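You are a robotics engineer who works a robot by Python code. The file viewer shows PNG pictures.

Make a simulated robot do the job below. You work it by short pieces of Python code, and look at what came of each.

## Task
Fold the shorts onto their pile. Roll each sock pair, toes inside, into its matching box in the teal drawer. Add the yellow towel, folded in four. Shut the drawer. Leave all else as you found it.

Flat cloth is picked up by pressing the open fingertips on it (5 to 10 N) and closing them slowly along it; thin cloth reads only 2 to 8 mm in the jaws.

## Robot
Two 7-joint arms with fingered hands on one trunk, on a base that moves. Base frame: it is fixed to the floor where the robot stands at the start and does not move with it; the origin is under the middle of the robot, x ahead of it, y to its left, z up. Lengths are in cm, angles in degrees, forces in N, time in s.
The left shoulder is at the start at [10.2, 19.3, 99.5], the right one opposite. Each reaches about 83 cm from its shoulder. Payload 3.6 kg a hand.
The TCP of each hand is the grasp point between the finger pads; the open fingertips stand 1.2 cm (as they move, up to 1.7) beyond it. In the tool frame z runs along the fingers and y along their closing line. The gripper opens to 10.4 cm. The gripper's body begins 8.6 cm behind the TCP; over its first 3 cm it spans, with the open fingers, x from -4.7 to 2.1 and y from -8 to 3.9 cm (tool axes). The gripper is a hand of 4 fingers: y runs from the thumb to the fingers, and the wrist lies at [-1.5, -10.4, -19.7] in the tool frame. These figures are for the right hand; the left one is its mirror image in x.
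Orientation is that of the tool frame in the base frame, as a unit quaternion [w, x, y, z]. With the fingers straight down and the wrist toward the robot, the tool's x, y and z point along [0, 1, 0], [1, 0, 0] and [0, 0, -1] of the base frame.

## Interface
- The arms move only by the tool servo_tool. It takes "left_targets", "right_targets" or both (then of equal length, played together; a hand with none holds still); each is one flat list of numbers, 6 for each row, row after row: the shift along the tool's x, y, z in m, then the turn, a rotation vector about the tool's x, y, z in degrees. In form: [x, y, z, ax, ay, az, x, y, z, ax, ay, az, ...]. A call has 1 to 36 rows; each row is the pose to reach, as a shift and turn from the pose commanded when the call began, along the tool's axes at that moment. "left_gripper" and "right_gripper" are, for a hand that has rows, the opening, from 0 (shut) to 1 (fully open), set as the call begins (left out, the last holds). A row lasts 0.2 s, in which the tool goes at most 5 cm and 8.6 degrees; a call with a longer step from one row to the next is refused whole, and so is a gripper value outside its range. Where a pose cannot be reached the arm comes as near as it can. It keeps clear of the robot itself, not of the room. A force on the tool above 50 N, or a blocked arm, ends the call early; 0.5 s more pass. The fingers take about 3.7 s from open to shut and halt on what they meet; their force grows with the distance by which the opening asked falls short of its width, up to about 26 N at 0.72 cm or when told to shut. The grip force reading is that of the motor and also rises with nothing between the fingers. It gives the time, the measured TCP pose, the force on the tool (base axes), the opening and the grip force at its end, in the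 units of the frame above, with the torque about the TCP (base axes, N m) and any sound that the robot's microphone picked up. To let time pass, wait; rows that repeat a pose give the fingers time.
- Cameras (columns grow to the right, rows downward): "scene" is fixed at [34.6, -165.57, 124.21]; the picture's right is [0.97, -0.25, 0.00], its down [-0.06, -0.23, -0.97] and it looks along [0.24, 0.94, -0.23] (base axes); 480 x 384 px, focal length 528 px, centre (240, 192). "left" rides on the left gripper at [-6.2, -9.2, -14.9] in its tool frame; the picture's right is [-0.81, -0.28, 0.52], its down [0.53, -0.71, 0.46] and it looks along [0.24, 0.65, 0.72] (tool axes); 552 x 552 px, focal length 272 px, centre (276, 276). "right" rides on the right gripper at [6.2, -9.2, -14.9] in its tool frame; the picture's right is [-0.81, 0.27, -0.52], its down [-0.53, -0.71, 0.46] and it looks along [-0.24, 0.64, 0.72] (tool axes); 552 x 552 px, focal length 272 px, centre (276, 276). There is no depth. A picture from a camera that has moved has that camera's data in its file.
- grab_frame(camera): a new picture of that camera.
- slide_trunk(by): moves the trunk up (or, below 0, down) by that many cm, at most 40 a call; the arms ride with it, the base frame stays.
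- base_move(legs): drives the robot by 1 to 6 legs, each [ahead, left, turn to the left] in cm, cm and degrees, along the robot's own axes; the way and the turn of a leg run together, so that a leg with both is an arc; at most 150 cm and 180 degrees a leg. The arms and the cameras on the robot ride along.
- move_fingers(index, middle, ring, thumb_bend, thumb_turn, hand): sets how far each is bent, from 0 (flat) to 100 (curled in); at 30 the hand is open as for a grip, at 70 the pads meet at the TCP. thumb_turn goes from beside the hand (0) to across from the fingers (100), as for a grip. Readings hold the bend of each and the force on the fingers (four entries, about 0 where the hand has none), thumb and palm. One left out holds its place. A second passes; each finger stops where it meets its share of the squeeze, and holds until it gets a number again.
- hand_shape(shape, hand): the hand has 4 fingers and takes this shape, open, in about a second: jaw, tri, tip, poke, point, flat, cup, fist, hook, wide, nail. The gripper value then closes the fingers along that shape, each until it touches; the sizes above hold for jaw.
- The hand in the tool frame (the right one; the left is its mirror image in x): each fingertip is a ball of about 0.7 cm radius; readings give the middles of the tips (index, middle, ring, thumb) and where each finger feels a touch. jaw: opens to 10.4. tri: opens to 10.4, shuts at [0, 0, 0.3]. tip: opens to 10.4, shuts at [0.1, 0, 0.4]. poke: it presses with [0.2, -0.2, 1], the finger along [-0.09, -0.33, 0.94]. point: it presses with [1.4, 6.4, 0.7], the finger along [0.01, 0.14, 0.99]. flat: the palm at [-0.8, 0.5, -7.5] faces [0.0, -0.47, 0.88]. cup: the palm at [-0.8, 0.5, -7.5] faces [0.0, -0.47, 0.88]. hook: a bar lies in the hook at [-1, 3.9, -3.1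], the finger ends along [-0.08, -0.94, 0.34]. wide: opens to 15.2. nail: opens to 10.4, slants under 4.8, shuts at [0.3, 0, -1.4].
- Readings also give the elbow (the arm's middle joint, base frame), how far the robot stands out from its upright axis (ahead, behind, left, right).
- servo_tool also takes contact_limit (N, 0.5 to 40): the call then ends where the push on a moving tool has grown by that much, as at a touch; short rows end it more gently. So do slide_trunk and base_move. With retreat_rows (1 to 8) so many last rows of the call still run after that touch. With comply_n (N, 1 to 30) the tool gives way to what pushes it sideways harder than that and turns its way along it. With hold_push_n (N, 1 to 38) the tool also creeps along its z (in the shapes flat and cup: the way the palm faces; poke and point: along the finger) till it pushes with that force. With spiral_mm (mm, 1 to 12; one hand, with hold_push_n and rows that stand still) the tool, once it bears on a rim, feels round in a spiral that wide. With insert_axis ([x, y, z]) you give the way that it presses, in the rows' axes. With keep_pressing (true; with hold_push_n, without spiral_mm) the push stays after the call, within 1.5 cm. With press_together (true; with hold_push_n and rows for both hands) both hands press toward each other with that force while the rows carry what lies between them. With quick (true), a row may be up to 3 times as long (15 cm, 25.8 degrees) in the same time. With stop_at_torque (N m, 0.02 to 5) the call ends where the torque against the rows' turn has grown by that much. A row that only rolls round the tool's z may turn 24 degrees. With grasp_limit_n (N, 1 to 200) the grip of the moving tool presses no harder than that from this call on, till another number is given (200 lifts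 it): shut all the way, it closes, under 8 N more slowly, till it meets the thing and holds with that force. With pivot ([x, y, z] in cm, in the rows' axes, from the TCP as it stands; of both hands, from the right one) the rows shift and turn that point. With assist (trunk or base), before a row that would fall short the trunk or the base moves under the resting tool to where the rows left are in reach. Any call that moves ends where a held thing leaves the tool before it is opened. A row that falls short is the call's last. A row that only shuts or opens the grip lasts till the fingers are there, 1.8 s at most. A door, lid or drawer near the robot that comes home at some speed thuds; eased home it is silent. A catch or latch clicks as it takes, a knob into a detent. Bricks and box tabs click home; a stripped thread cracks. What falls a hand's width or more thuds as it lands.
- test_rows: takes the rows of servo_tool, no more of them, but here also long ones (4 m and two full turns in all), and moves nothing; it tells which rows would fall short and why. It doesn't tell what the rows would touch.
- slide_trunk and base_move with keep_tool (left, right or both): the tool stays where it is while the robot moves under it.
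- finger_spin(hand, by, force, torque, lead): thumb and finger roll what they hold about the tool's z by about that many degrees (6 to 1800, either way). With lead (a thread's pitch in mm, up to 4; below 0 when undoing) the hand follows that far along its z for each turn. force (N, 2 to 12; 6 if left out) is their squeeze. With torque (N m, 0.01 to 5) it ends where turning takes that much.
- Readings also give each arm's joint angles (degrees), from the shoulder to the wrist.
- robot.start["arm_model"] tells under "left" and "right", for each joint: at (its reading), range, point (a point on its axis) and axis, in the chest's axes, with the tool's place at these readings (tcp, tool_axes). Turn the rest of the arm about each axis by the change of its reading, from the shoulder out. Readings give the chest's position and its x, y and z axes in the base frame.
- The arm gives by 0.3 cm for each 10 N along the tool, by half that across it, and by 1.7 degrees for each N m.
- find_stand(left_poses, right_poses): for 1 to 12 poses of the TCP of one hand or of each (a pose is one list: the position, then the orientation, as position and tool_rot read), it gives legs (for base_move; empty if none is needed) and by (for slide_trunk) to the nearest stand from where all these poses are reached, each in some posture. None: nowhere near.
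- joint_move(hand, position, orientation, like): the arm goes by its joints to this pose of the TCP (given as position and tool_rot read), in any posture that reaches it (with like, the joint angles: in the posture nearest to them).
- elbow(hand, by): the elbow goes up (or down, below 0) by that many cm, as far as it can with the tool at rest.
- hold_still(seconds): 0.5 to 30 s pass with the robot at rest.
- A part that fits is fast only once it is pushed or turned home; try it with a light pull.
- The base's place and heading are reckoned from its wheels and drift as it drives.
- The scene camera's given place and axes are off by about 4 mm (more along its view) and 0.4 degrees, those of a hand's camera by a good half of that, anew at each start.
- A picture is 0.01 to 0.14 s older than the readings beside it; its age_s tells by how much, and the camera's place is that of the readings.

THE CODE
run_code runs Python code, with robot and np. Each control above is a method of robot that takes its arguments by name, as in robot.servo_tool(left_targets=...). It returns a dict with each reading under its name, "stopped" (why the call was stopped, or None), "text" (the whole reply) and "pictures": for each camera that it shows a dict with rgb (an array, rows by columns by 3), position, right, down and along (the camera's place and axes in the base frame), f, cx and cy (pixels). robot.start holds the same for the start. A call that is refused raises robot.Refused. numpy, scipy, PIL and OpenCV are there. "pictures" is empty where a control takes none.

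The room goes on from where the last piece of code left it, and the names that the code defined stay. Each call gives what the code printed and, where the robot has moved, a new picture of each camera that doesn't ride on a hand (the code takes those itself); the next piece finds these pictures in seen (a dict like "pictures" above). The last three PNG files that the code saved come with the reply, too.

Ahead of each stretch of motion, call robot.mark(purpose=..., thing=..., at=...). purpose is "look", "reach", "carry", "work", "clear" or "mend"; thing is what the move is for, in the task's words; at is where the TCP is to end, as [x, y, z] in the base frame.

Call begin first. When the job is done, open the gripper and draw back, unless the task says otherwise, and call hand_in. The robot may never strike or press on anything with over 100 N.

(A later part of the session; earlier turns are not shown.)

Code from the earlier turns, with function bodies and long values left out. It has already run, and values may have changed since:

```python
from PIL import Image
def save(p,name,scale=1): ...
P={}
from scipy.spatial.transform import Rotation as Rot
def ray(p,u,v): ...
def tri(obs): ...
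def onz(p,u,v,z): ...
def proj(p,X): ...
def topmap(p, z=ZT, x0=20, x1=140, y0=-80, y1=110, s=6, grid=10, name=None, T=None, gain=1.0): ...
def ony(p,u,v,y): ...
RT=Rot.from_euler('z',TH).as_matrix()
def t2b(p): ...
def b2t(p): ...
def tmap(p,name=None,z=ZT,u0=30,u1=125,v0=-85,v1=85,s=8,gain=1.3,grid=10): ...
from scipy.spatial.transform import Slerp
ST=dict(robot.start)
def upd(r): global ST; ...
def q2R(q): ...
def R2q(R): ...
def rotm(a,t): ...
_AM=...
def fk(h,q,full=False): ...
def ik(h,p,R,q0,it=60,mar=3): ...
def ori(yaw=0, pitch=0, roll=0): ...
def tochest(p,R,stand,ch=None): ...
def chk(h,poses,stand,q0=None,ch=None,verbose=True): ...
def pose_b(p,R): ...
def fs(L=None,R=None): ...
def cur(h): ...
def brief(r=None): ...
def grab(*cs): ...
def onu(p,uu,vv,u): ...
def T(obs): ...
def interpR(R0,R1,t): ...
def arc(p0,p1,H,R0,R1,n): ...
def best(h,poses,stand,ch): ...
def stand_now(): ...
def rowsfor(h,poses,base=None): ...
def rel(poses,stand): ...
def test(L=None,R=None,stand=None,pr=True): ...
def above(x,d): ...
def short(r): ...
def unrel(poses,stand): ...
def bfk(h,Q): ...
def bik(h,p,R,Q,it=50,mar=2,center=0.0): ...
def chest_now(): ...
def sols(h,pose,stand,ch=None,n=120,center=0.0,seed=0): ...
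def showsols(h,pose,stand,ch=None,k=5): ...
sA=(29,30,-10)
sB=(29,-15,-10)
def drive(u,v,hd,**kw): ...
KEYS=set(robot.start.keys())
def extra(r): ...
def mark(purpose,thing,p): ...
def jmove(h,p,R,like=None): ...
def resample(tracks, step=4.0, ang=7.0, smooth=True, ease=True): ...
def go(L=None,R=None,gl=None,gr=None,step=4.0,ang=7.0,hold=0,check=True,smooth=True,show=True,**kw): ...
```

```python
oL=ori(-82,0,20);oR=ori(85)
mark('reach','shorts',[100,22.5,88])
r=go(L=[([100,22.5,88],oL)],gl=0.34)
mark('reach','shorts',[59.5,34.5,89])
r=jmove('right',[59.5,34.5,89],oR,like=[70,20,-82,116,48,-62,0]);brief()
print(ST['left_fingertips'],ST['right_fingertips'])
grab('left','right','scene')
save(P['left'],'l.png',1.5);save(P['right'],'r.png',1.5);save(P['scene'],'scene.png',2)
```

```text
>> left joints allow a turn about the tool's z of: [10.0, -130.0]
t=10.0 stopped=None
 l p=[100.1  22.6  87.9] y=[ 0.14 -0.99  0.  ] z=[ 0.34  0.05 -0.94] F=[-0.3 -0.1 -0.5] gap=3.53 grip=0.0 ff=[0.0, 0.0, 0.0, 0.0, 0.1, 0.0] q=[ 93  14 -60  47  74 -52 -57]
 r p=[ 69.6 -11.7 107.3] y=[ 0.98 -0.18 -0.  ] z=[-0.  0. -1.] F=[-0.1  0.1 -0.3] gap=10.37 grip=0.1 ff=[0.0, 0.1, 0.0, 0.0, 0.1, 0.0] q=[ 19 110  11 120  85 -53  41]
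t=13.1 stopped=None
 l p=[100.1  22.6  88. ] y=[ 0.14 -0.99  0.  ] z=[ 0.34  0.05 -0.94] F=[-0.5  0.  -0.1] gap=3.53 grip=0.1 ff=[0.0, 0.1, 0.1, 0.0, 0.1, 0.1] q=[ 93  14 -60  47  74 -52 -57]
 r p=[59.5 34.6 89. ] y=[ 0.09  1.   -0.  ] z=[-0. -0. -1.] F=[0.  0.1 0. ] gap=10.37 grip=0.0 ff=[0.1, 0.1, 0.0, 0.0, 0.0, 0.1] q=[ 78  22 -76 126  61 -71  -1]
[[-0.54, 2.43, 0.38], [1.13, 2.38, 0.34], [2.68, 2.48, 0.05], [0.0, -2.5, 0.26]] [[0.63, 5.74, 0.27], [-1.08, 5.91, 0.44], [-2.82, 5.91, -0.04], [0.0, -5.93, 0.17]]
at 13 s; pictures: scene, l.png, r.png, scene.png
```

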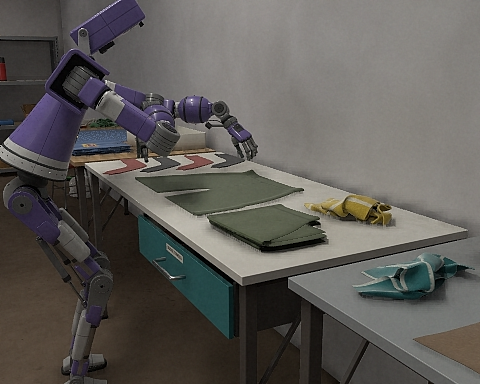

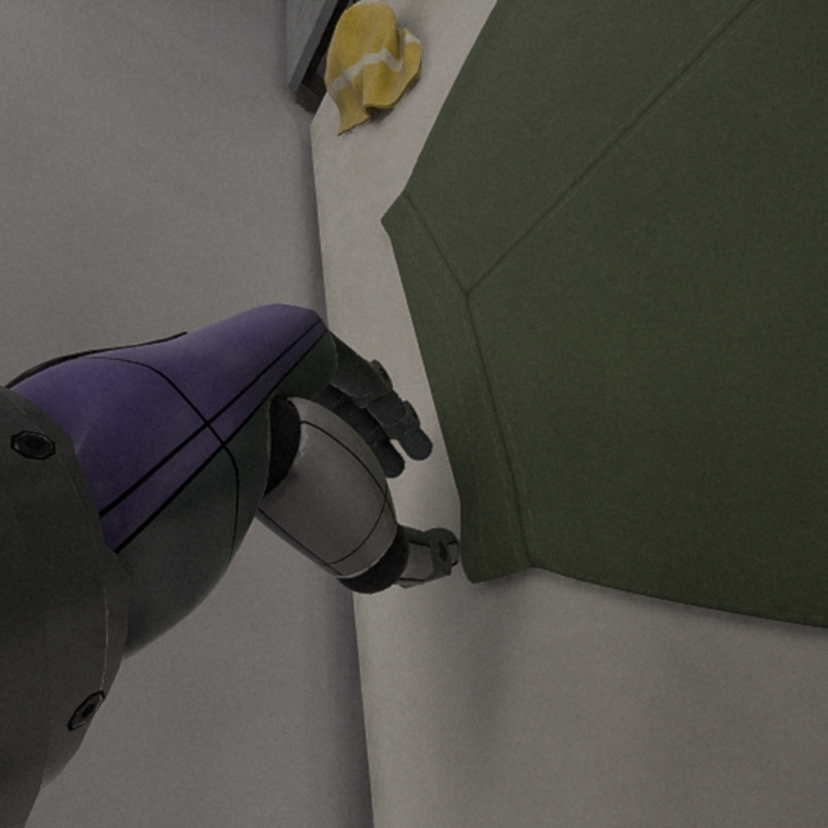

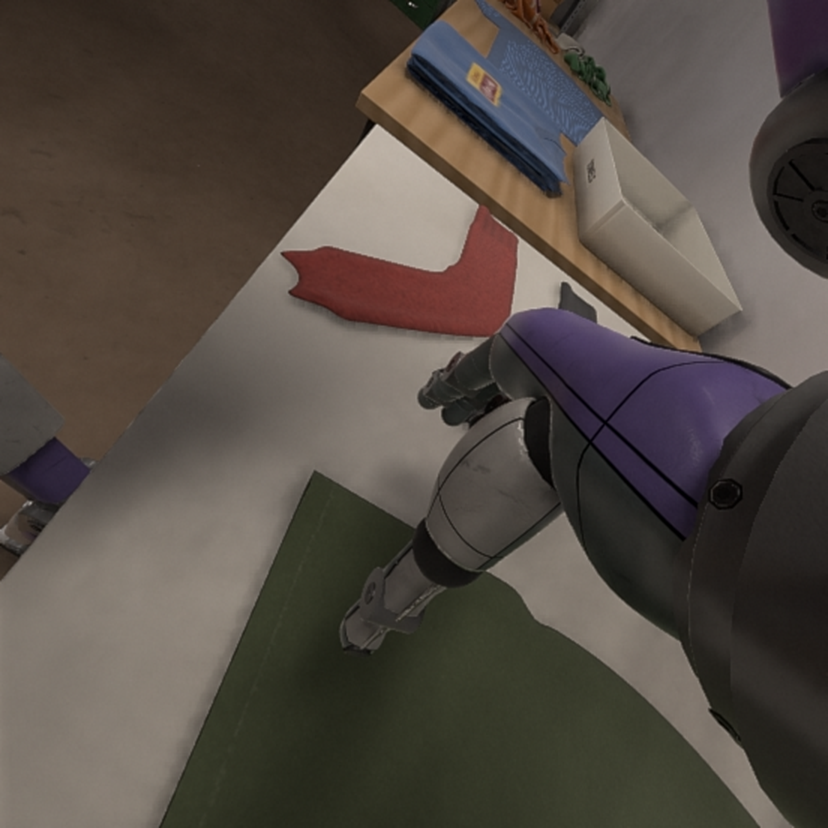

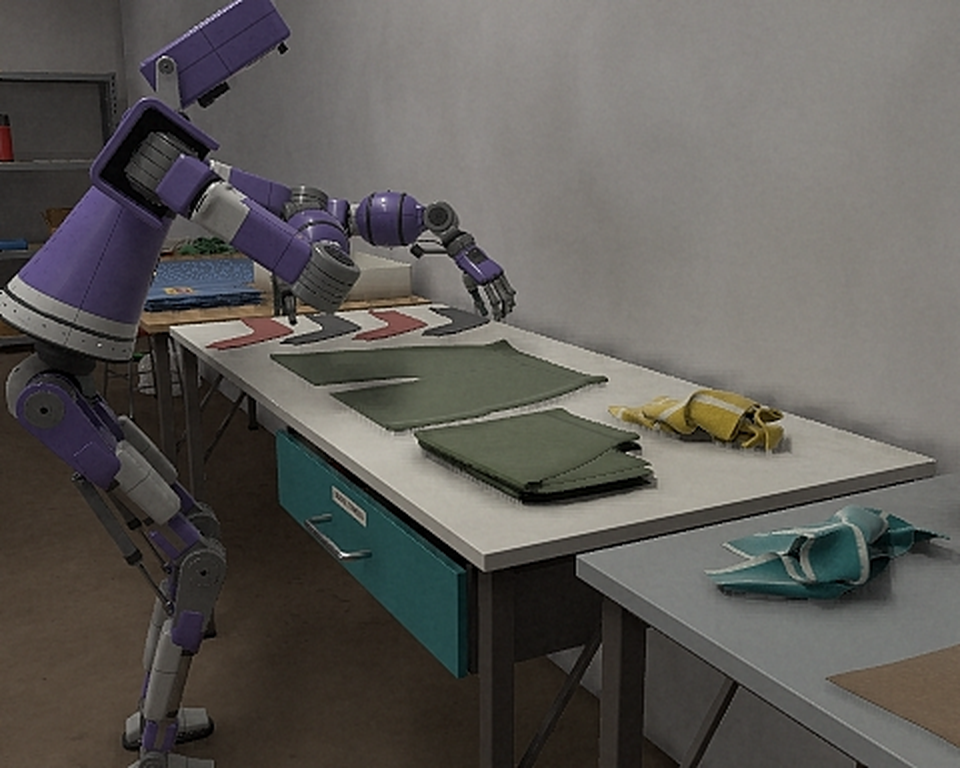

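```python
def px(c,u,v,z,s=1.5):
    p=P[c] if isinstance(c,str) else c
    return b2t(onz(p,u/s,v/s,z)).round(1)
for z in (80.5,81.2):
    print('waist L',px('left',472,582,z),px('left',533,567,z),'waist R',px('left',381,220,z),'seam',px('left',468,293,z))
    print('hem L',px('right',315,470,z),px('right',415,526,z),px('right',160,826,z))
def tips(h):
    p,R=cur(h);return (np.array(ST[h+'_fingertips'])@R.T+p).round(1)
print(tips('left'))
```

```text
waist L [104.7  25.   80.5] [100.4  25.6  80.5] waist R [104.2 -14.6  80.5] seam [97.8  5.9 80.5]
hem L [56.7 37.8 80.5] [64.3 37.2 80.5] [56.5 21.7 80.5]
waist L [104.1  25.2  81.2] [99.9 25.7 81.2] waist R [103.6 -13.   81.2] seam [97.4  6.8 81.2]
hem L [56.5 37.4 81.2] [64.  36.9 81.2] [56.4 21.8 81.2]
[[100.   20.1  87.4]
 [101.6  20.4  88. ]
 [102.9  20.5  88.8]
 [ 99.8  25.1  87.7]]
at 13 s; pictures: none, as the robot has not moved
```

```python
oL=ori(-86,0,18);oR=ori(88)
mark('reach','shorts',[101,22.4,81.5])
r=go(L=[([100.8,22.4,82.8],oL)],R=[([59.2,34.5,82.8],oR)],gr=0.34,step=1.6,show=False)
def still(hands,n,g=None,**kw):
    a={h+'_targets':[0.0]*6*n for h in hands}
    if g is not None:
        for h in hands:a[h+'_gripper']=float(g)
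    r=upd(robot.servo_tool(**a,**kw));extra(r)
    for c,p in r['pictures'].items(): P[c]=p
    return r
brief()
r=still(['left','right'],6,hold_push_n=7);brief()
print(tips('left'),tips('right'))
grab('left','right')
save(P['left'],'l.png',1.5);save(P['right'],'r.png',1.5)
```

```text
NOT MOVED: left hand would fall short: row 5 (row 5: the arm is stretched; short by 0.3 cm and 0.0 degrees; the last pose is in reach with the trunk moved by -15.0 cm; with assist the robot looks for a place from which the rows are in reach)
t=13.1 stopped=None
 l p=[100.1  22.6  88. ] y=[ 0.14 -0.99  0.  ] z=[ 0.34  0.05 -0.94] F=[-0.5  0.  -0.1] gap=3.53 grip=0.1 ff=[0.0, 0.1, 0.1, 0.0, 0.1, 0.1] q=[ 93  14 -60  47  74 -52 -57]
 r p=[59.5 34.6 89. ] y=[ 0.09  1.   -0.  ] z=[-0. -0. -1.] F=[0.  0.1 0. ] gap=10.37 grip=0.0 ff=[0.1, 0.1, 0.0, 0.0, 0.0, 0.1] q=[ 78  22 -76 126  61 -71  -1]
   >> left_mean force: [-0.25, -0.25, -0.29]
   >> right_mean force: [0.1, 0.1, -0.25]
   >> left joints allow a turn about the tool's z of: [10.0, -100.0]
   >> right joints allow a turn about the tool's z of: [70.0, -90.0]
t=14.8 stopped=None
 l p=[100.6  22.6  86.4] y=[ 0.14 -0.99  0.  ] z=[ 0.34  0.05 -0.94] F=[-0.6 -0.3 -0.3] gap=3.53 grip=0.0 ff=[0.0, 0.0, 0.1, 0.0, 0.0, 0.0] q=[ 93  11 -59  41  76 -51 -62]
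 r p=[59.5 34.5 87.3] y=[ 0.09  1.   -0.  ] z=[-0. -0. -1.] F=[ 0.2  0.1 -0.4] gap=10.37 grip=0.1 ff=[0.0, 0.0, 0.1, 0.0, 0.0, 0.0] q=[ 77  23 -77 124  59 -69  -3]
[[100.6  20.2  85.8]
 [102.1  20.5  86.4]
 [103.5  20.5  87.2]
 [100.3  25.1  86.1]] [[59.4 40.3 87.1]
 [61.1 40.3 86.9]
 [62.9 40.2 87.3]
 [59.  28.6 87.2]]
at 15 s; pictures: scene, l.png, r.png
```

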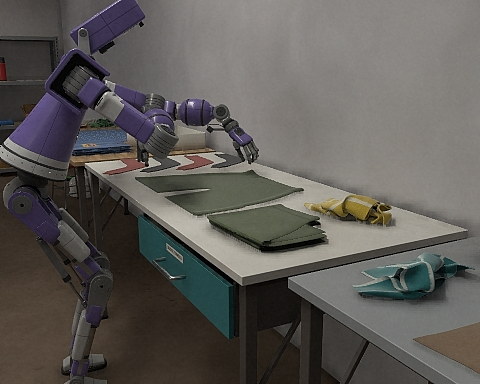

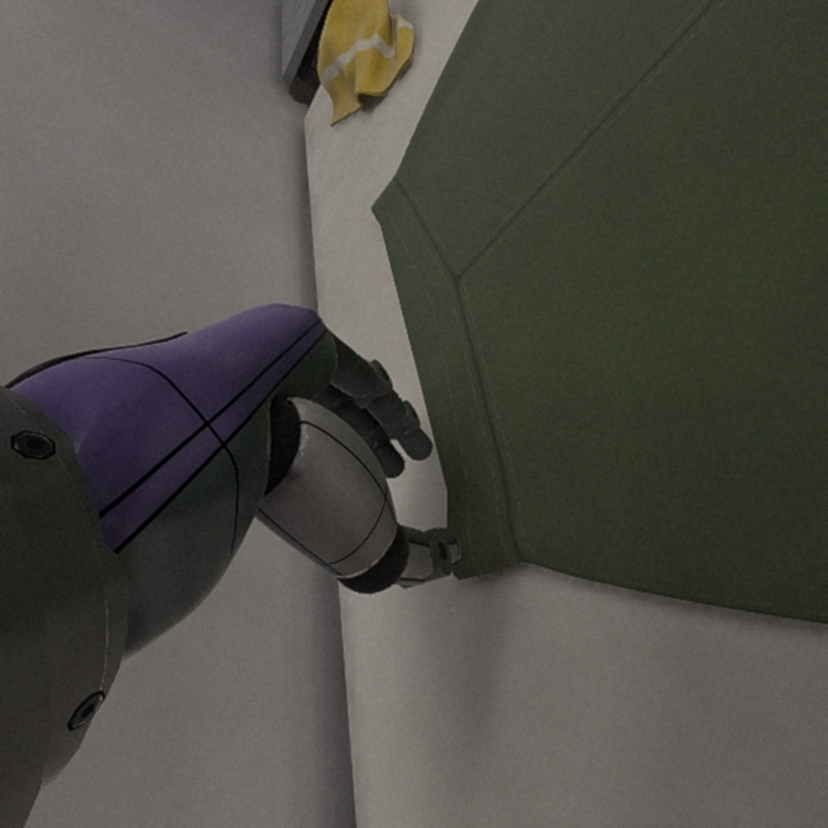

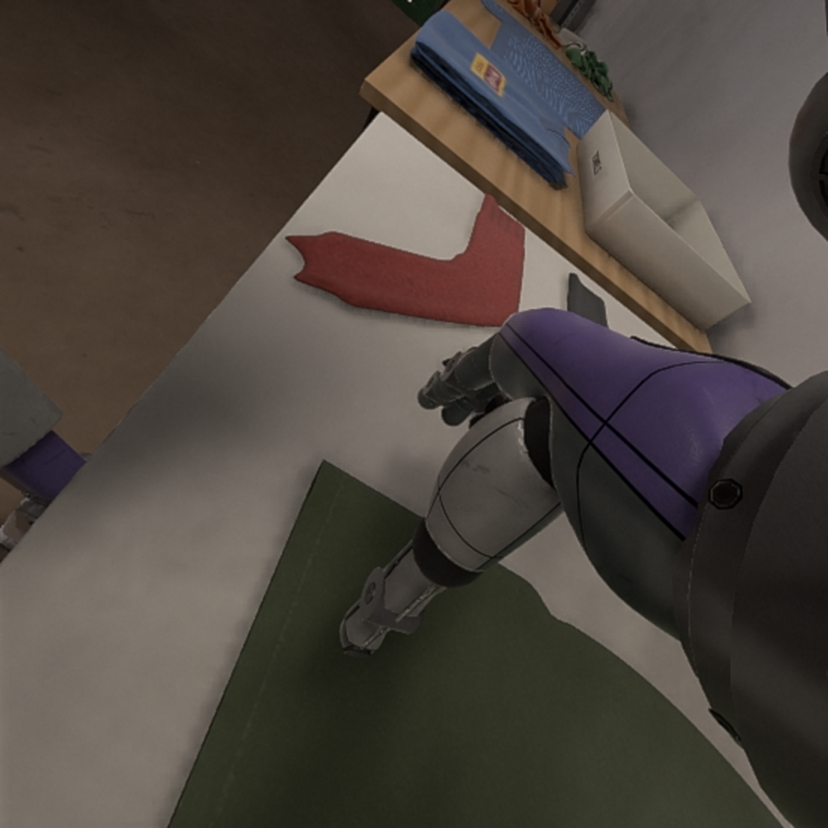

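```python
_go=go
def go(*a,**k):
    r=_go(*a,**k)
    if r is None: raise SystemExit('stopped: not in reach')
    return r
oL=ori(-78,0,27)
print(short(test([([101,22.4,80.8],oL)],[([59.2,34.5,80.8],oR)],pr=False)))
r=test([([101,22.4,80.8],oL)],None,pr=False)
if 'every row' in r['text']:
    r=go(L=[([100.6,22.4,82.6],oL)],R=[([59.2,34.5,82.6],oR)],gr=0.34,step=0.8,ang=3)
    r=still(['left','right'],7,hold_push_n=7);brief()
    print(tips('left'),tips('right'))
    grab('left','right')
    save(P['left'],'l.png',1.5);save(P['right'],'r.png',1.5)
```

```text
every row is in reach
   >> left joints allow a turn about the tool's z of: [20.0, -80.0]
   >> right joints allow a turn about the tool's z of: [120.0, -100.0]
t=16.7 stopped=None
 l p=[100.6  22.5  82.5] y=[ 0.2  -0.98 -0.  ] z=[ 0.44  0.09 -0.89] F=[-0.5 -0.5 -0.2] gap=3.53 grip=0.0 ff=[0.1, 0.0, 0.1, 0.1, 0.0, 0.0] q=[ 87  13 -63  47  65 -40 -52]
 r p=[59.2 34.5 82.6] y=[ 0.04  1.   -0.  ] z=[ 0. -0. -1.] F=[ 0.1  0.1 -0.4] gap=3.46 grip=0.0 ff=[0.0, 0.0, 0.0, 0.1, 0.0, 0.0] q=[ 73  24 -81 120  57 -64 -11]
   >> left_mean force: [-1.45, -0.41, 2.14]
   >> right_mean force: [0.33, -0.34, 3.09]
   >> left joints allow a turn about the tool's z of: [10.0, -90.0]
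   >> right joints allow a turn about the tool's z of: [120.0, -90.0]
t=18.6 stopped=None
 l p=[101.2  22.4  81.5] y=[ 0.2  -0.98  0.01] z=[ 0.44  0.08 -0.89] F=[-3.1  0.   5.5] gap=3.57 grip=0.0 ff=[0.1, 0.0, 0.1, 0.0, 0.1, 0.0] q=[ 87  10 -61  41  68 -39 -58]
 r p=[59.2 34.6 81.3] y=[ 0.04  1.   -0.  ] z=[ 0.01 -0.   -1.  ] F=[ 0.3 -1.2  8.5] gap=3.65 grip=0.0 ff=[0.1, 0.0, 0.1, 0.0, 0.0, 0.0] q=[ 72  24 -81 118  56 -62 -12]
[[101.3  20.   80.9]
 [102.8  20.3  81.7]
 [104.   20.5  82.7]
 [100.8  24.9  81.3]] [[58.7 37.  80.9]
 [60.4 36.9 80.9]
 [62.  37.1 81.2]
 [59.  31.9 81. ]]
at 19 s; pictures: scene, l.png, r.png
```

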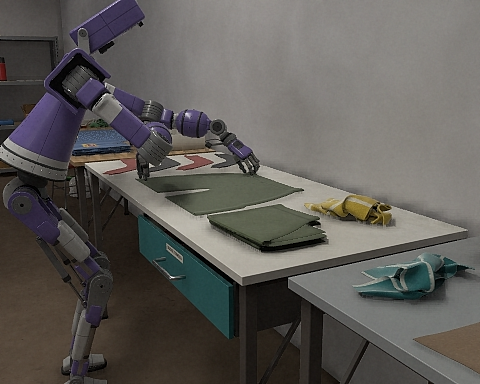

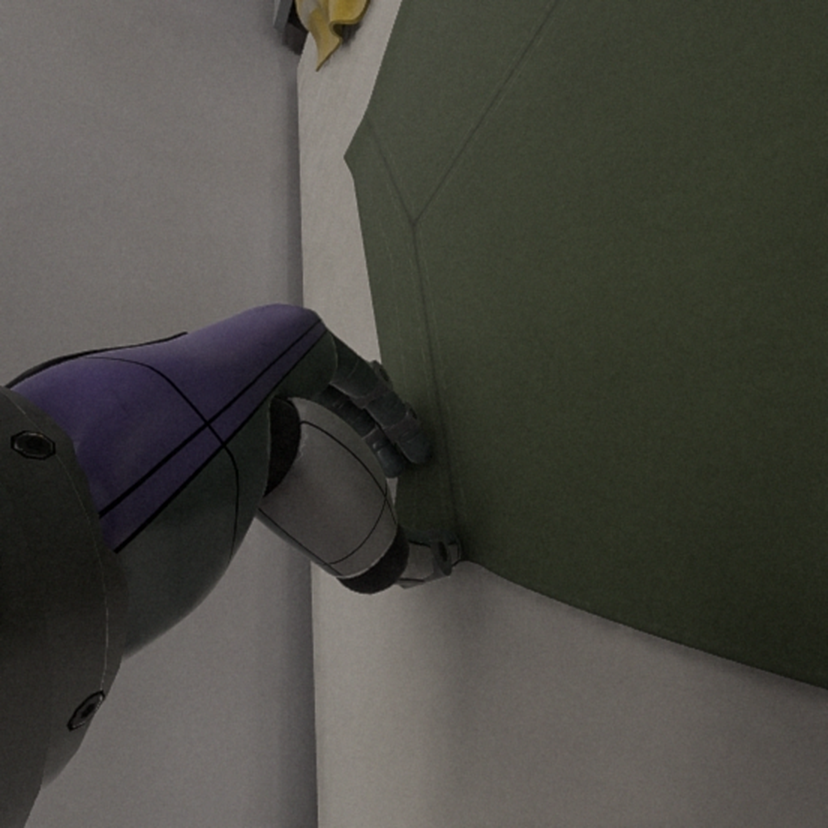

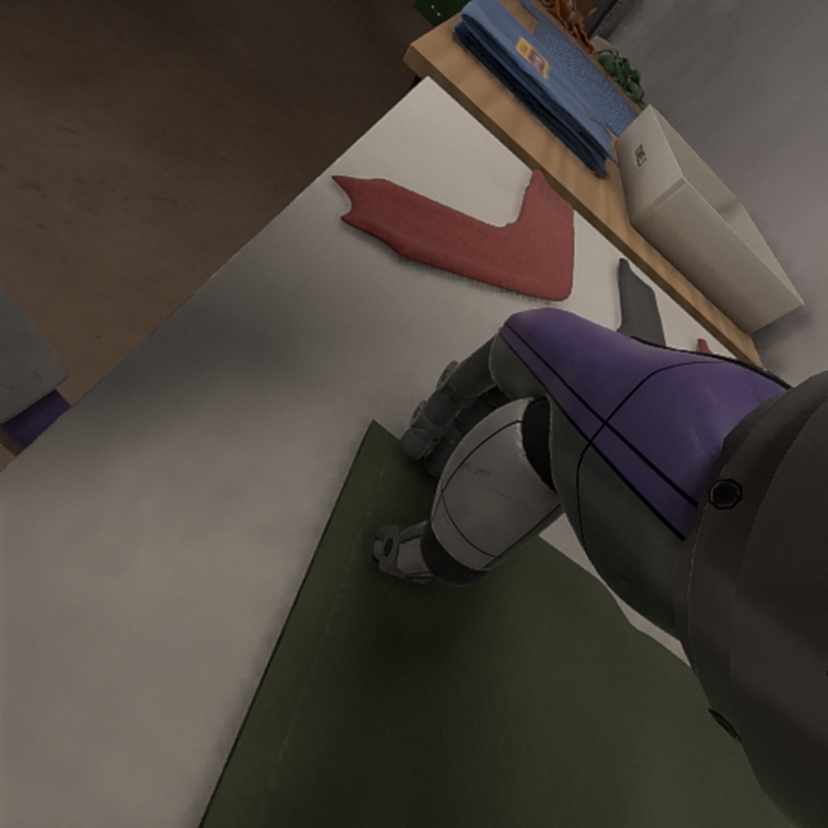

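```python
mark('work','shorts',[101,22.4,81.3])
r=upd(robot.servo_tool(left_targets=[0,0,0,-4.5,0,0]*9,right_targets=[0.0]*54,left_gripper=0,right_gripper=0,hold_push_n=7));extra(r);brief()
print(tips('left'),tips('right'))
grab('left','right')
def crop(p,box,name=None,s=3,gain=1.6):
    im=Image.fromarray(np.clip(p['rgb'].astype(float)*gain,0,255).astype(np.uint8)).crop(box);im=im.resize((im.width*s,im.height*s),Image.LANCZOS)
    if name: im.save(name)
    return im
def both(name='lr.png',s=2,gain=1.6,big=False):
    grab('left','right')
    if big: a=crop(P['left'],(0,0,552,552),s=1,gain=gain);b=crop(P['right'],(0,0,552,552),s=1,gain=gain)
    else: a=crop(P['left'],(170,200,450,480),s=s,gain=gain);b=crop(P['right'],(102,200,382,480),s=s,gain=gain)
    im=Image.new('RGB',(a.width*2,a.height));im.paste(a,(0,0));im.paste(b,(a.width,0));im.save(name)
both()
```

```text
>> left_mean force: [-2.06, -1.05, 6.04]
   >> right_mean force: [0.77, -1.32, 6.56]
   >> left joints allow a turn about the tool's z of: [10.0, -10.0]
   >> right joints allow a turn about the tool's z of: [120.0, -90.0]
t=20.9 stopped=None
 l p=[101.4  22.5  81.4] y=[ 0.17 -0.98  0.08] z=[ 0.46  0.01 -0.89] F=[-2.3  0.8  6.7] gap=0.00 grip=18.8 ff=[0.1, 0.0, 0.0, 0.0, 0.0, 0.0] q=[ 85  11 -58  41  73 -37 -66]
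 r p=[59.2 34.5 81.3] y=[ 0.04  1.   -0.  ] z=[ 0.01 -0.   -1.  ] F=[ 1.1 -1.9  4.5] gap=0.00 grip=25.9 ff=[0.1, 0.0, 0.0, 0.0, 0.0, 0.0] q=[ 72  24 -81 118  56 -62 -12]
[[101.4  20.4  81. ]
 [102.6  22.7  81.6]
 [103.7  23.   82.6]
 [101.4  23.   81.1]] [[58.6 34.4 81. ]
 [60.2 34.5 81.1]
 [61.9 34.3 81.2]
 [59.3 33.  81.1]]
at 21 s; pictures: scene, lr.png
```

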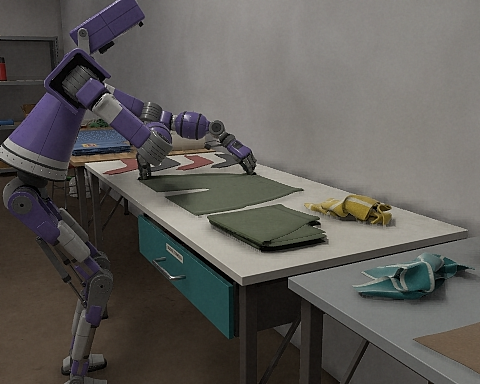

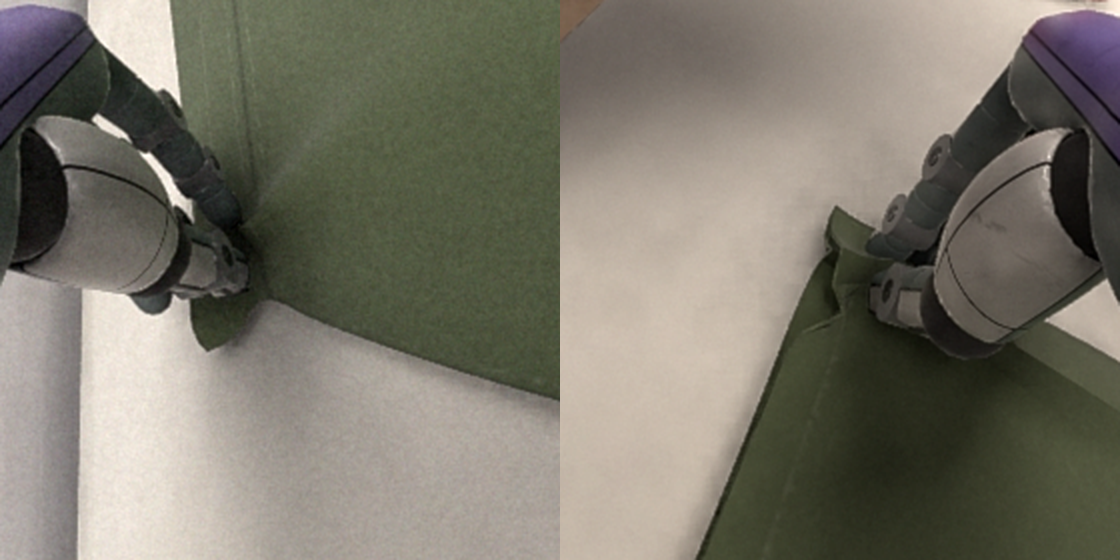

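```python
mark('work','shorts',[101,21.5,85])
pl,Rl=cur('left');pr,Rr_=cur('right')
r=go(L=[(pl+[0,0,0.5],Rl),(pl+[0,-0.5,3.5],Rl)],R=[(pr+[0,0,0.5],Rr_),(pr+[0,-0.5,3.5],Rr_)],step=0.8)
print(tips('left'),tips('right'))
both()
```

```text
>> left joints allow a turn about the tool's z of: [20.0, -70.0]
   >> right joints allow a turn about the tool's z of: [110.0, -100.0]
t=22.7 stopped=None
 l p=[101.4  22.1  84.5] y=[ 0.17 -0.98  0.07] z=[ 0.46  0.02 -0.89] F=[-1.6 -0.1 -0.5] gap=0.00 grip=25.5 ff=[0.0, 0.0, 0.0, 0.0, 0.0, 0.1] q=[ 87  13 -59  47  70 -40 -58]
 r p=[59.2 34.  84.5] y=[ 0.04  1.   -0.  ] z=[ 0.01 -0.   -1.  ] F=[ 0.9 -0.6 -0.4] gap=0.00 grip=26.3 ff=[0.0, 0.0, 0.1, 0.0, 0.0, 0.0] q=[ 74  25 -79 122  59 -66 -10]
[[101.4  20.3  84. ]
 [102.3  22.7  84.7]
 [103.8  22.4  85.7]
 [101.4  21.9  84.2]] [[58.5 34.  84.2]
 [60.2 33.9 84. ]
 [62.  33.7 84.4]
 [59.3 32.7 84.3]]
at 23 s; pictures: scene, lr.png
```

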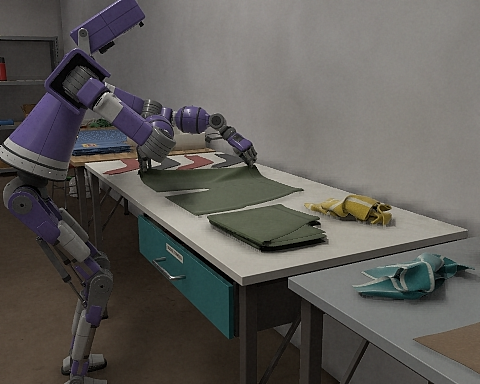

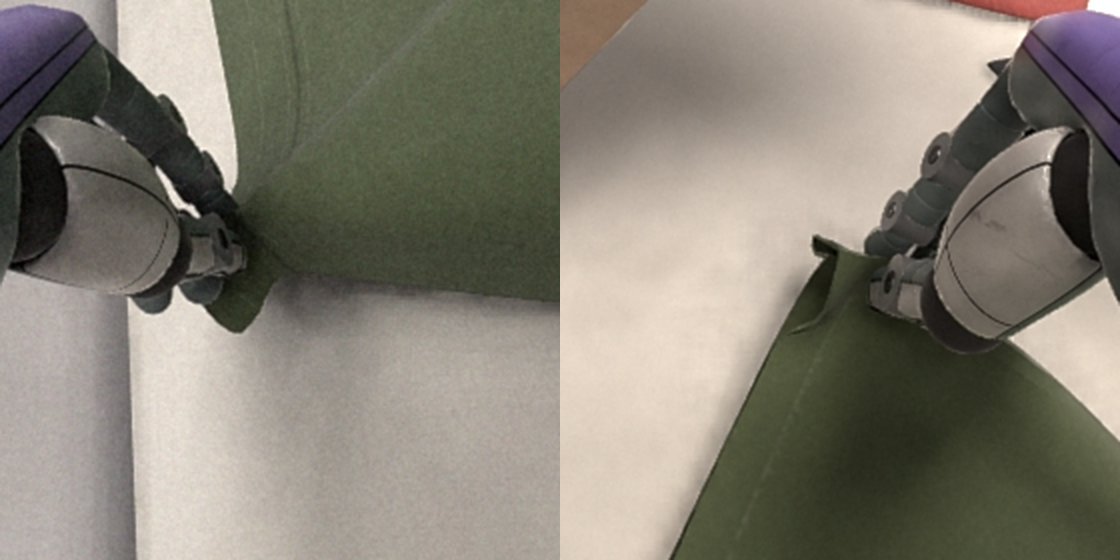

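```python
mark('work','shorts',[101,-9,83])
r=go(L=[([101.0,18.3,87.5],ori(-80,0,27))],R=[([59.6,30,91],ori(88,5)),([59.7,21,96],ori(88,12))][1:],step=3)
s=stand_now()
drive(s[0],s[1]-24,s[2]);brief()
grab('scene');save(P['scene'],'scene.png',2);both(big=True)
```

```text
>> left joints allow a turn about the tool's z of: [10.0, -110.0]
   >> right joints allow a turn about the tool's z of: [20.0, -190.0]
t=24.6 stopped=None
 l p=[101.   18.3  87.5] y=[ 0.17 -0.99 -0.  ] z=[ 0.44  0.08 -0.89] F=[-0.6 -0.1 -0.5] gap=0.00 grip=25.7 ff=[0.0, 0.0, 0.0, 0.0, 0.1, 0.0] q=[ 93   8 -62  44  64 -45 -52]
 r p=[59.8 21.  96. ] y=[0.03 0.98 0.22] z=[ 0.01  0.22 -0.98] F=[ 0.2  0.1 -0.6] gap=0.00 grip=25.8 ff=[0.0, 0.1, 0.0, 0.0, 0.0, 0.1] q=[ 77  55 -59 133  97 -59 -33]
stand [ 29.8   6.6 -10.5] None
t=27.5 stopped=None
 l p=[101.   -5.7  87.5] y=[ 0.17 -0.99 -0.  ] z=[ 0.45  0.08 -0.89] F=[-0.8 -0.1 -0.6] gap=0.00 grip=25.9 ff=[0.0, 0.0, 0.0, 0.1, 0.1, 0.0] q=[ 93   8 -62  44  64 -45 -51]
 r p=[59.8 -3.1 96. ] y=[0.03 0.98 0.21] z=[ 0.01  0.21 -0.98] F=[ 0.3 -0.2 -0.8] gap=0.00 grip=26.1 ff=[0.0, 0.0, 0.1, 0.1, 0.0, 0.0] q=[ 77  55 -59 133  97 -59 -33]
at 28 s; pictures: scene, scene.png, lr.png
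```

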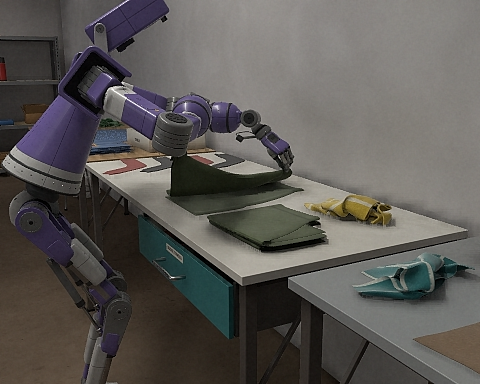

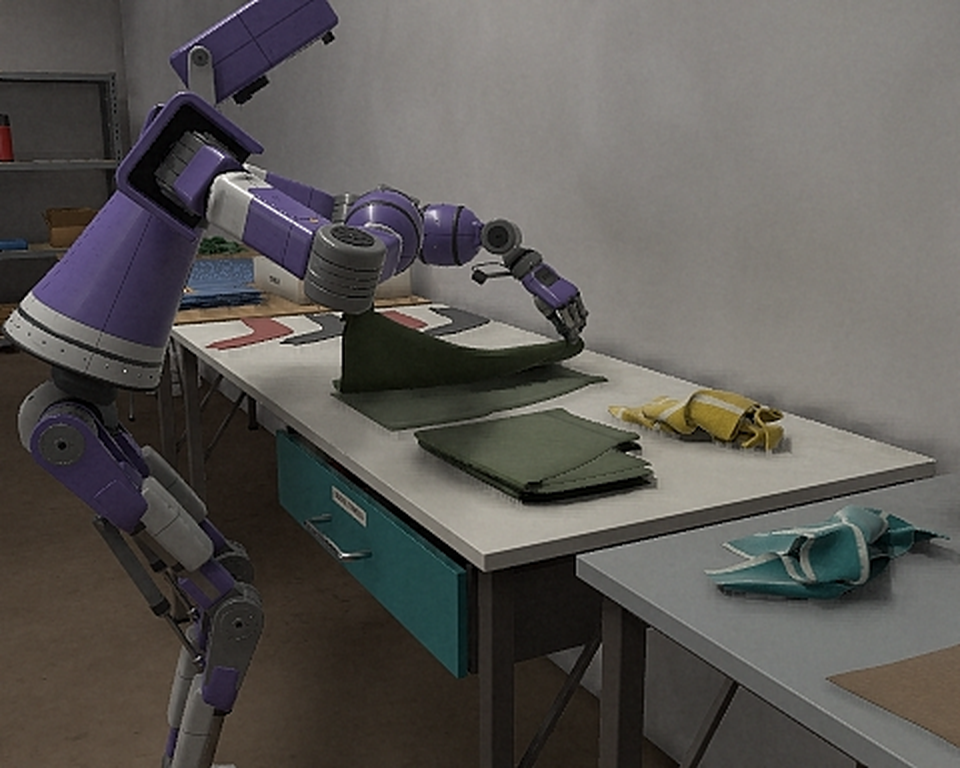

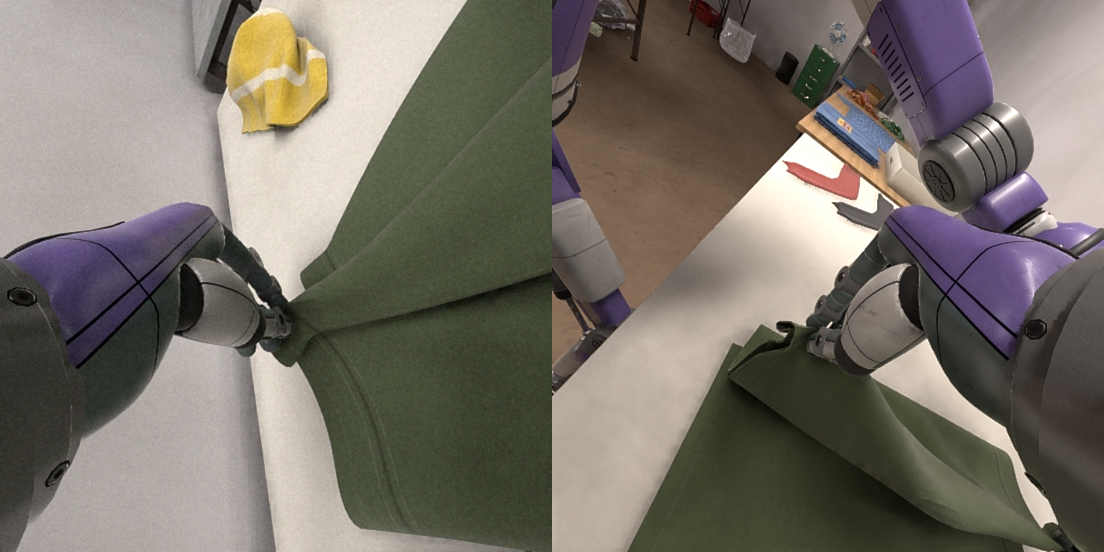

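```python
tmap(P['left'],'m_l.png',z=80.6,u0=50,u1=120,v0=-45,v1=25,s=12,gain=1.7,grid=5);tmap(P['right'],'m_r.png',z=80.6,u0=42,u1=112,v0=-35,v1=35,s=12,gain=1.7,grid=5)
```

```text
at 28 s; pictures: m_l.png, m_r.png
```

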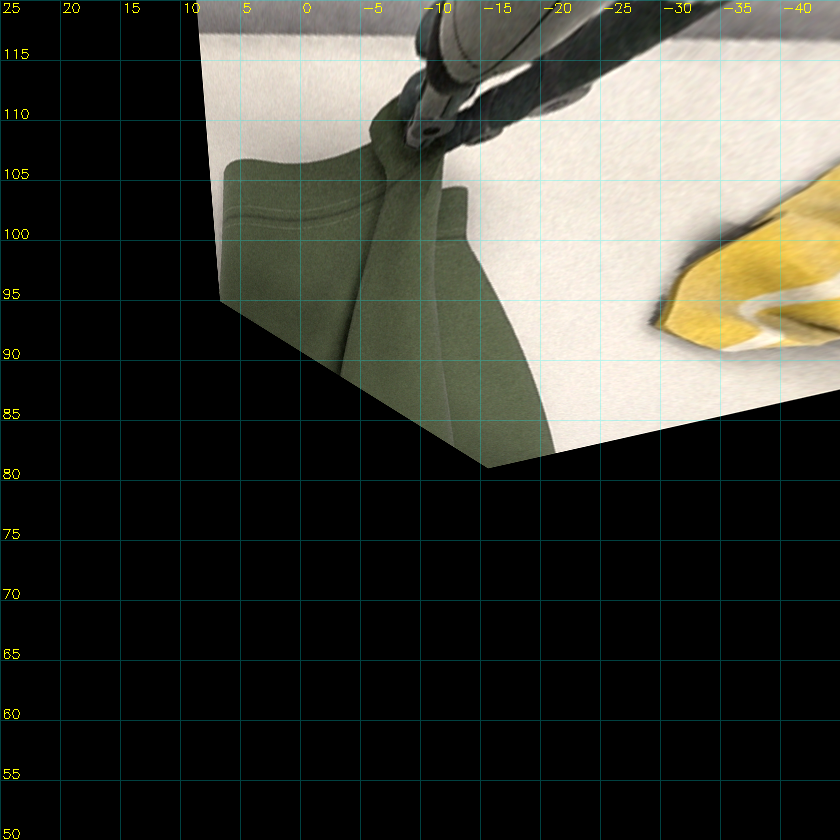

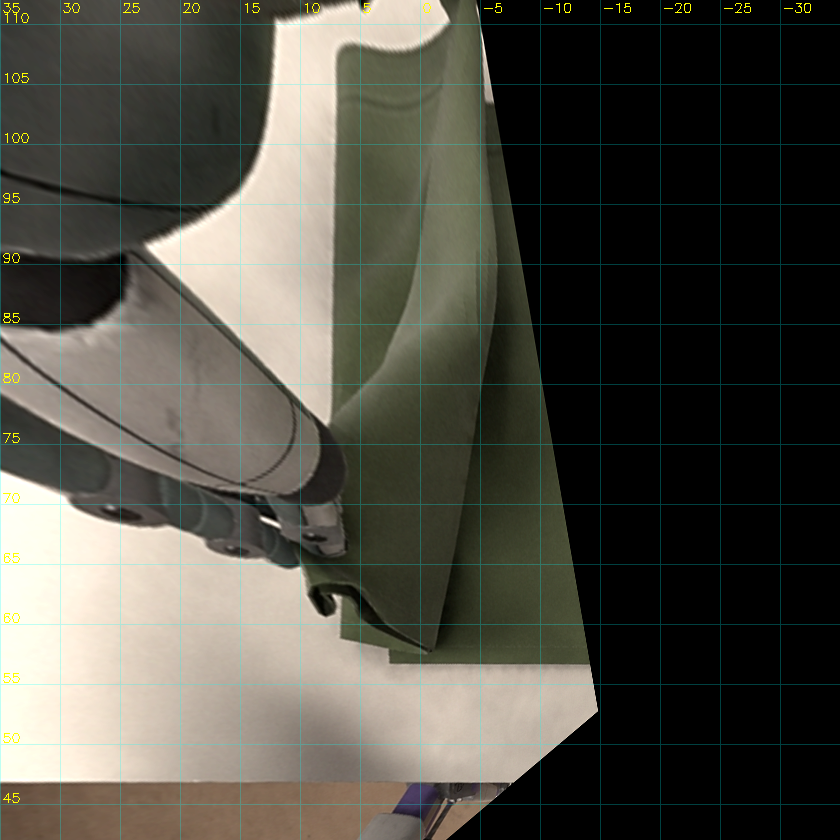

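```python
mark('work','shorts',[59.3,-20.5,83])
s=stand_now()
drive(29.5,s[1]-11,-10,keep_tool='left');brief()
r=go(L=[([100.8,-8,85.5],ori(-82,-12,27)),([100.8,-9.0,83.0],ori(-84,-22,27))],R=[([59.2,-18.5,89],ori(88,25)),([59.0,-21.0,83.0],ori(88,32))],step=3)
grab('scene');save(P['scene'],'scene.png',2);both(big=True)
```

```text
stand [ 29.4  -4.9 -10.1] None
t=30.6 stopped=None
 l p=[101.   -6.1  87.4] y=[ 0.17 -0.99 -0.  ] z=[ 0.45  0.08 -0.89] F=[-1.  -0.3 -0.6] gap=0.00 grip=26.1 ff=[0.0, 0.0, 0.1, 0.0, 0.1, 0.1] q=[ 88  23 -57  58  69 -49 -57]
 r p=[ 59.6 -14.   96. ] y=[0.02 0.98 0.21] z=[ 0.01  0.21 -0.98] F=[ 0.6  0.2 -0.8] gap=0.00 grip=25.9 ff=[0.0, 0.0, 0.0, 0.0, 0.1, 0.1] q=[ 77  55 -59 133  97 -59 -33]
   >> left joints allow a turn about the tool's z of: [10.0, -100.0]
   >> right joints allow a turn about the tool's z of: [50.0, -140.0]
t=32.4 stopped=None
 l p=[100.8  -9.   83.1] y=[ 0.27 -0.9  -0.34] z=[ 0.38  0.42 -0.83] F=[-0.3 -0.4  0.2] gap=0.00 grip=25.6 ff=[0.0, 0.0, 0.0, 0.0, 0.1, 0.0] q=[ 94   6 -68  37  52 -54 -45]
 r p=[ 59.  -21.   83.1] y=[0.03 0.85 0.53] z=[ 0.02  0.53 -0.85] F=[ 0.5  0.6 -0.2] gap=0.00 grip=26.1 ff=[0.0, 0.1, 0.1, 0.0, 0.0, 0.0] q=[ 46  61 -51 108 129 -55 -94]
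at 32 s; pictures: scene, scene.png, lr.png
```

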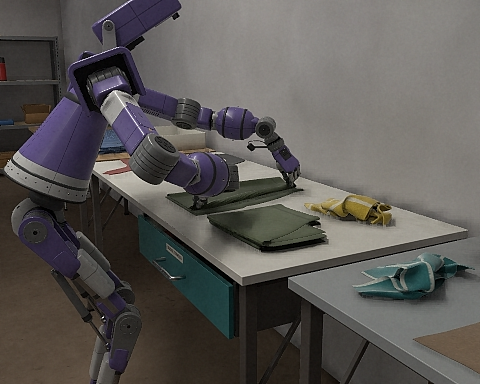

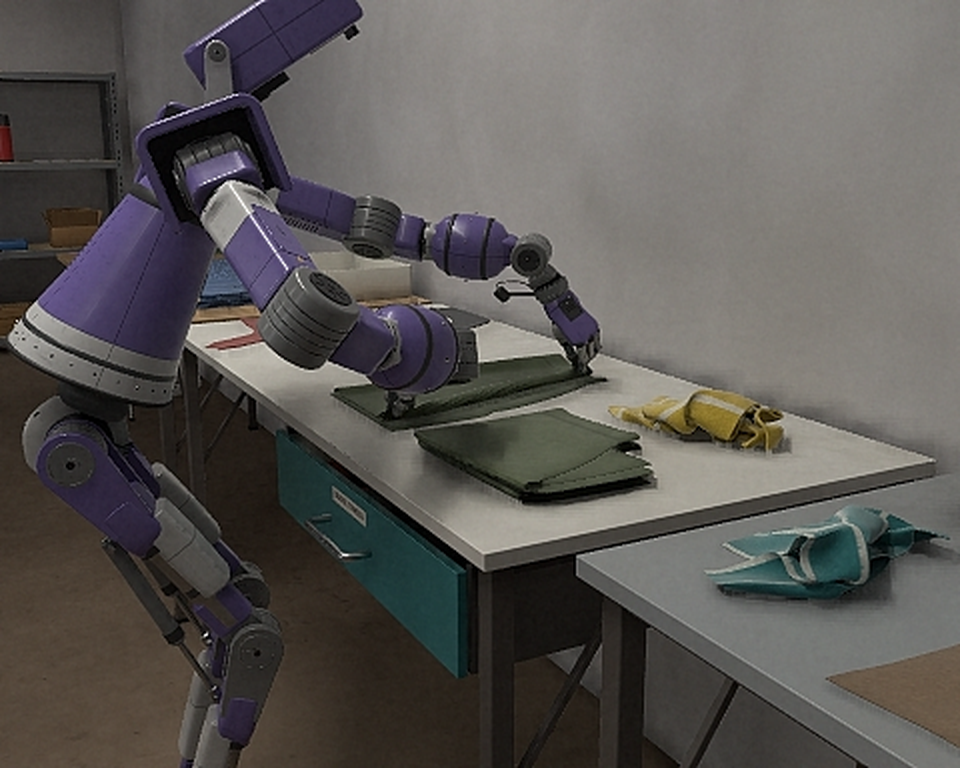

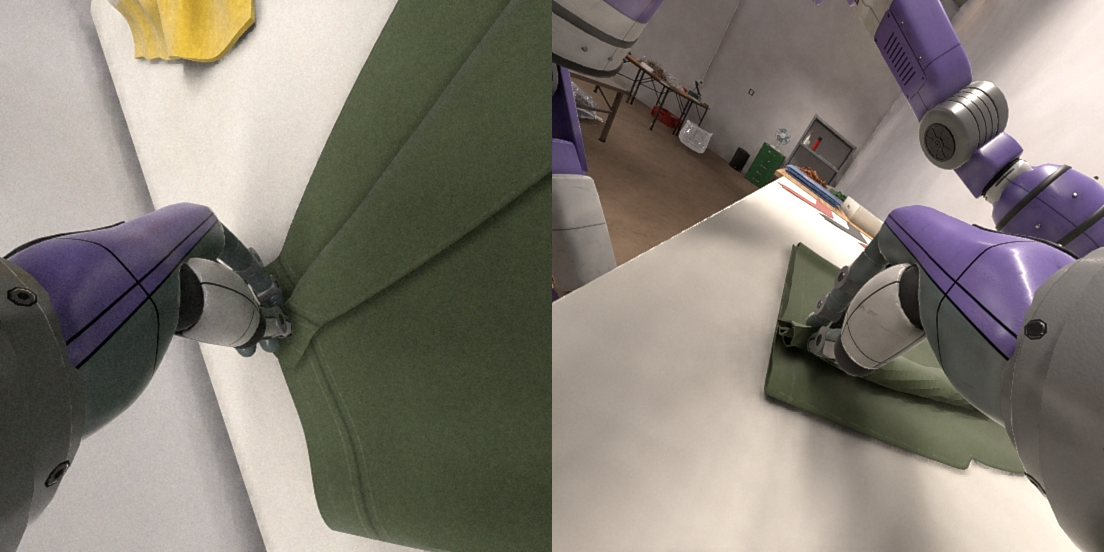

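```python
mark('clear','shorts',[59,-23,83.5])
pl,Rl=cur('left');pr,Rr_=cur('right')
r=go(L=[(pl+[0,-1.6,0.5],Rl)],R=[(pr+[0,-1.6,0.7],Rr_)],gl=.3,gr=.3,step=.3)
grab('scene');save(P['scene'],'scene.png',2);both(big=True)
```

```text
>> left joints allow a turn about the tool's z of: [0.0, -90.0]
   >> right joints allow a turn about the tool's z of: [50.0, -130.0]
t=34.3 stopped=None
 l p=[100.8 -10.7  83.5] y=[ 0.27 -0.9  -0.33] z=[ 0.38  0.42 -0.83] F=[-0.5 -0.1 -0.1] gap=3.27 grip=0.1 ff=[0.0, 0.1, 0.0, 0.0, 0.1, 0.0] q=[ 95   2 -68  32  52 -54 -46]
 r p=[ 59.  -22.6  83.7] y=[0.03 0.85 0.53] z=[ 0.02  0.53 -0.85] F=[-0.2  0.5 -0.1] gap=3.27 grip=0.0 ff=[0.1, 0.0, 0.1, 0.0, 0.0, 0.1] q=[ 46  63 -51 107 132 -56 -96]
at 34 s; pictures: scene, scene.png, lr.png
```

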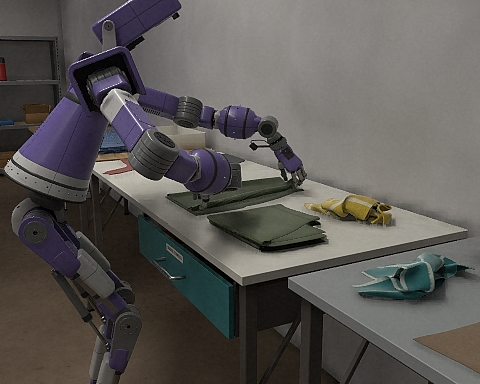

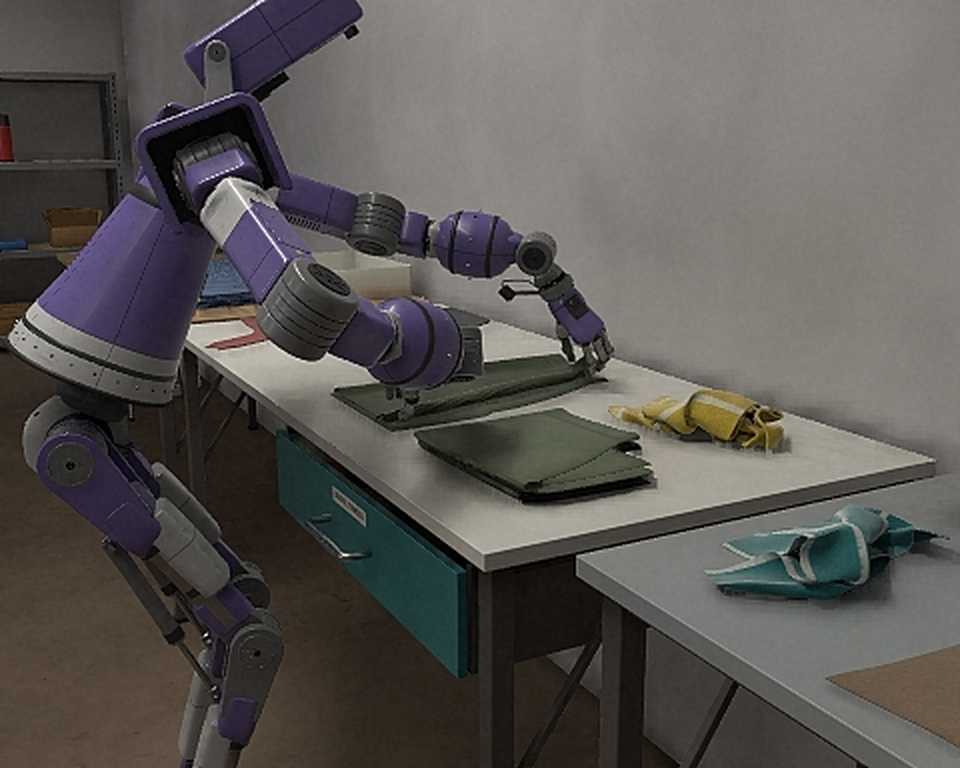

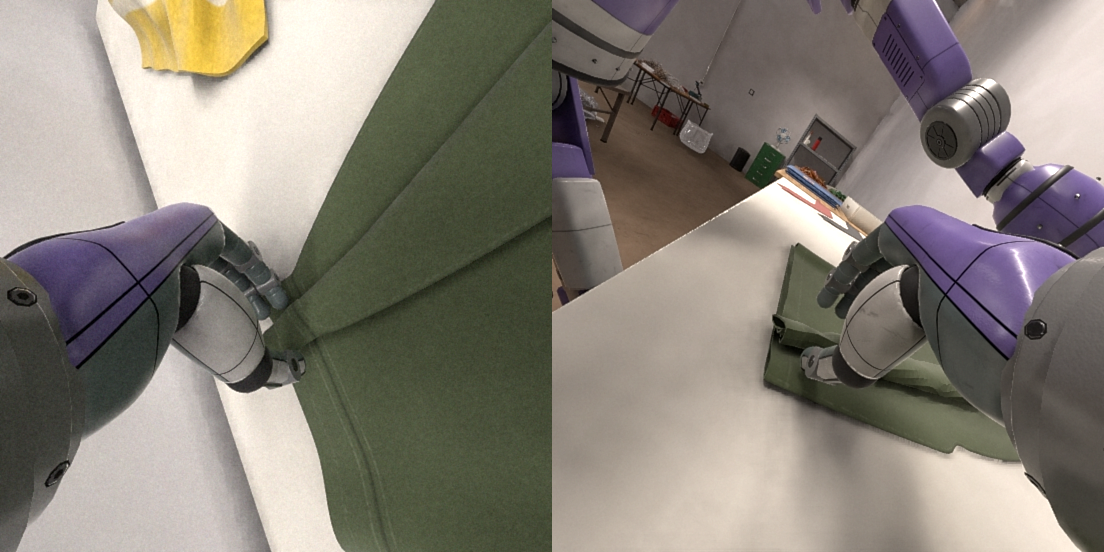

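```python
a=tmap(P['left'],z=81.8,u0=50,u1=110,v0=-35,v1=12,s=12,gain=1.9,grid=5);b=tmap(P['right'],z=81.8,u0=50,u1=110,v0=-35,v1=12,s=12,gain=1.9,grid=5)
Image.fromarray(np.hstack([a,b])).save('m.png')
crop(P['right'],(180,220,480,470),'r.png',s=4,gain=2.2)
print(tips('left'),tips('right'))
```

```text
[[101.  -12.7  82.2]
 [102.6 -12.5  82.9]
 [103.8 -12.5  84. ]
 [100.3  -8.4  84.1]] [[ 58.5 -20.5  84.5]
 [ 60.2 -20.5  84.6]
 [ 61.9 -20.7  84.9]
 [ 58.9 -24.5  82.2]]
at 34 s; pictures: m.png, r.png
```

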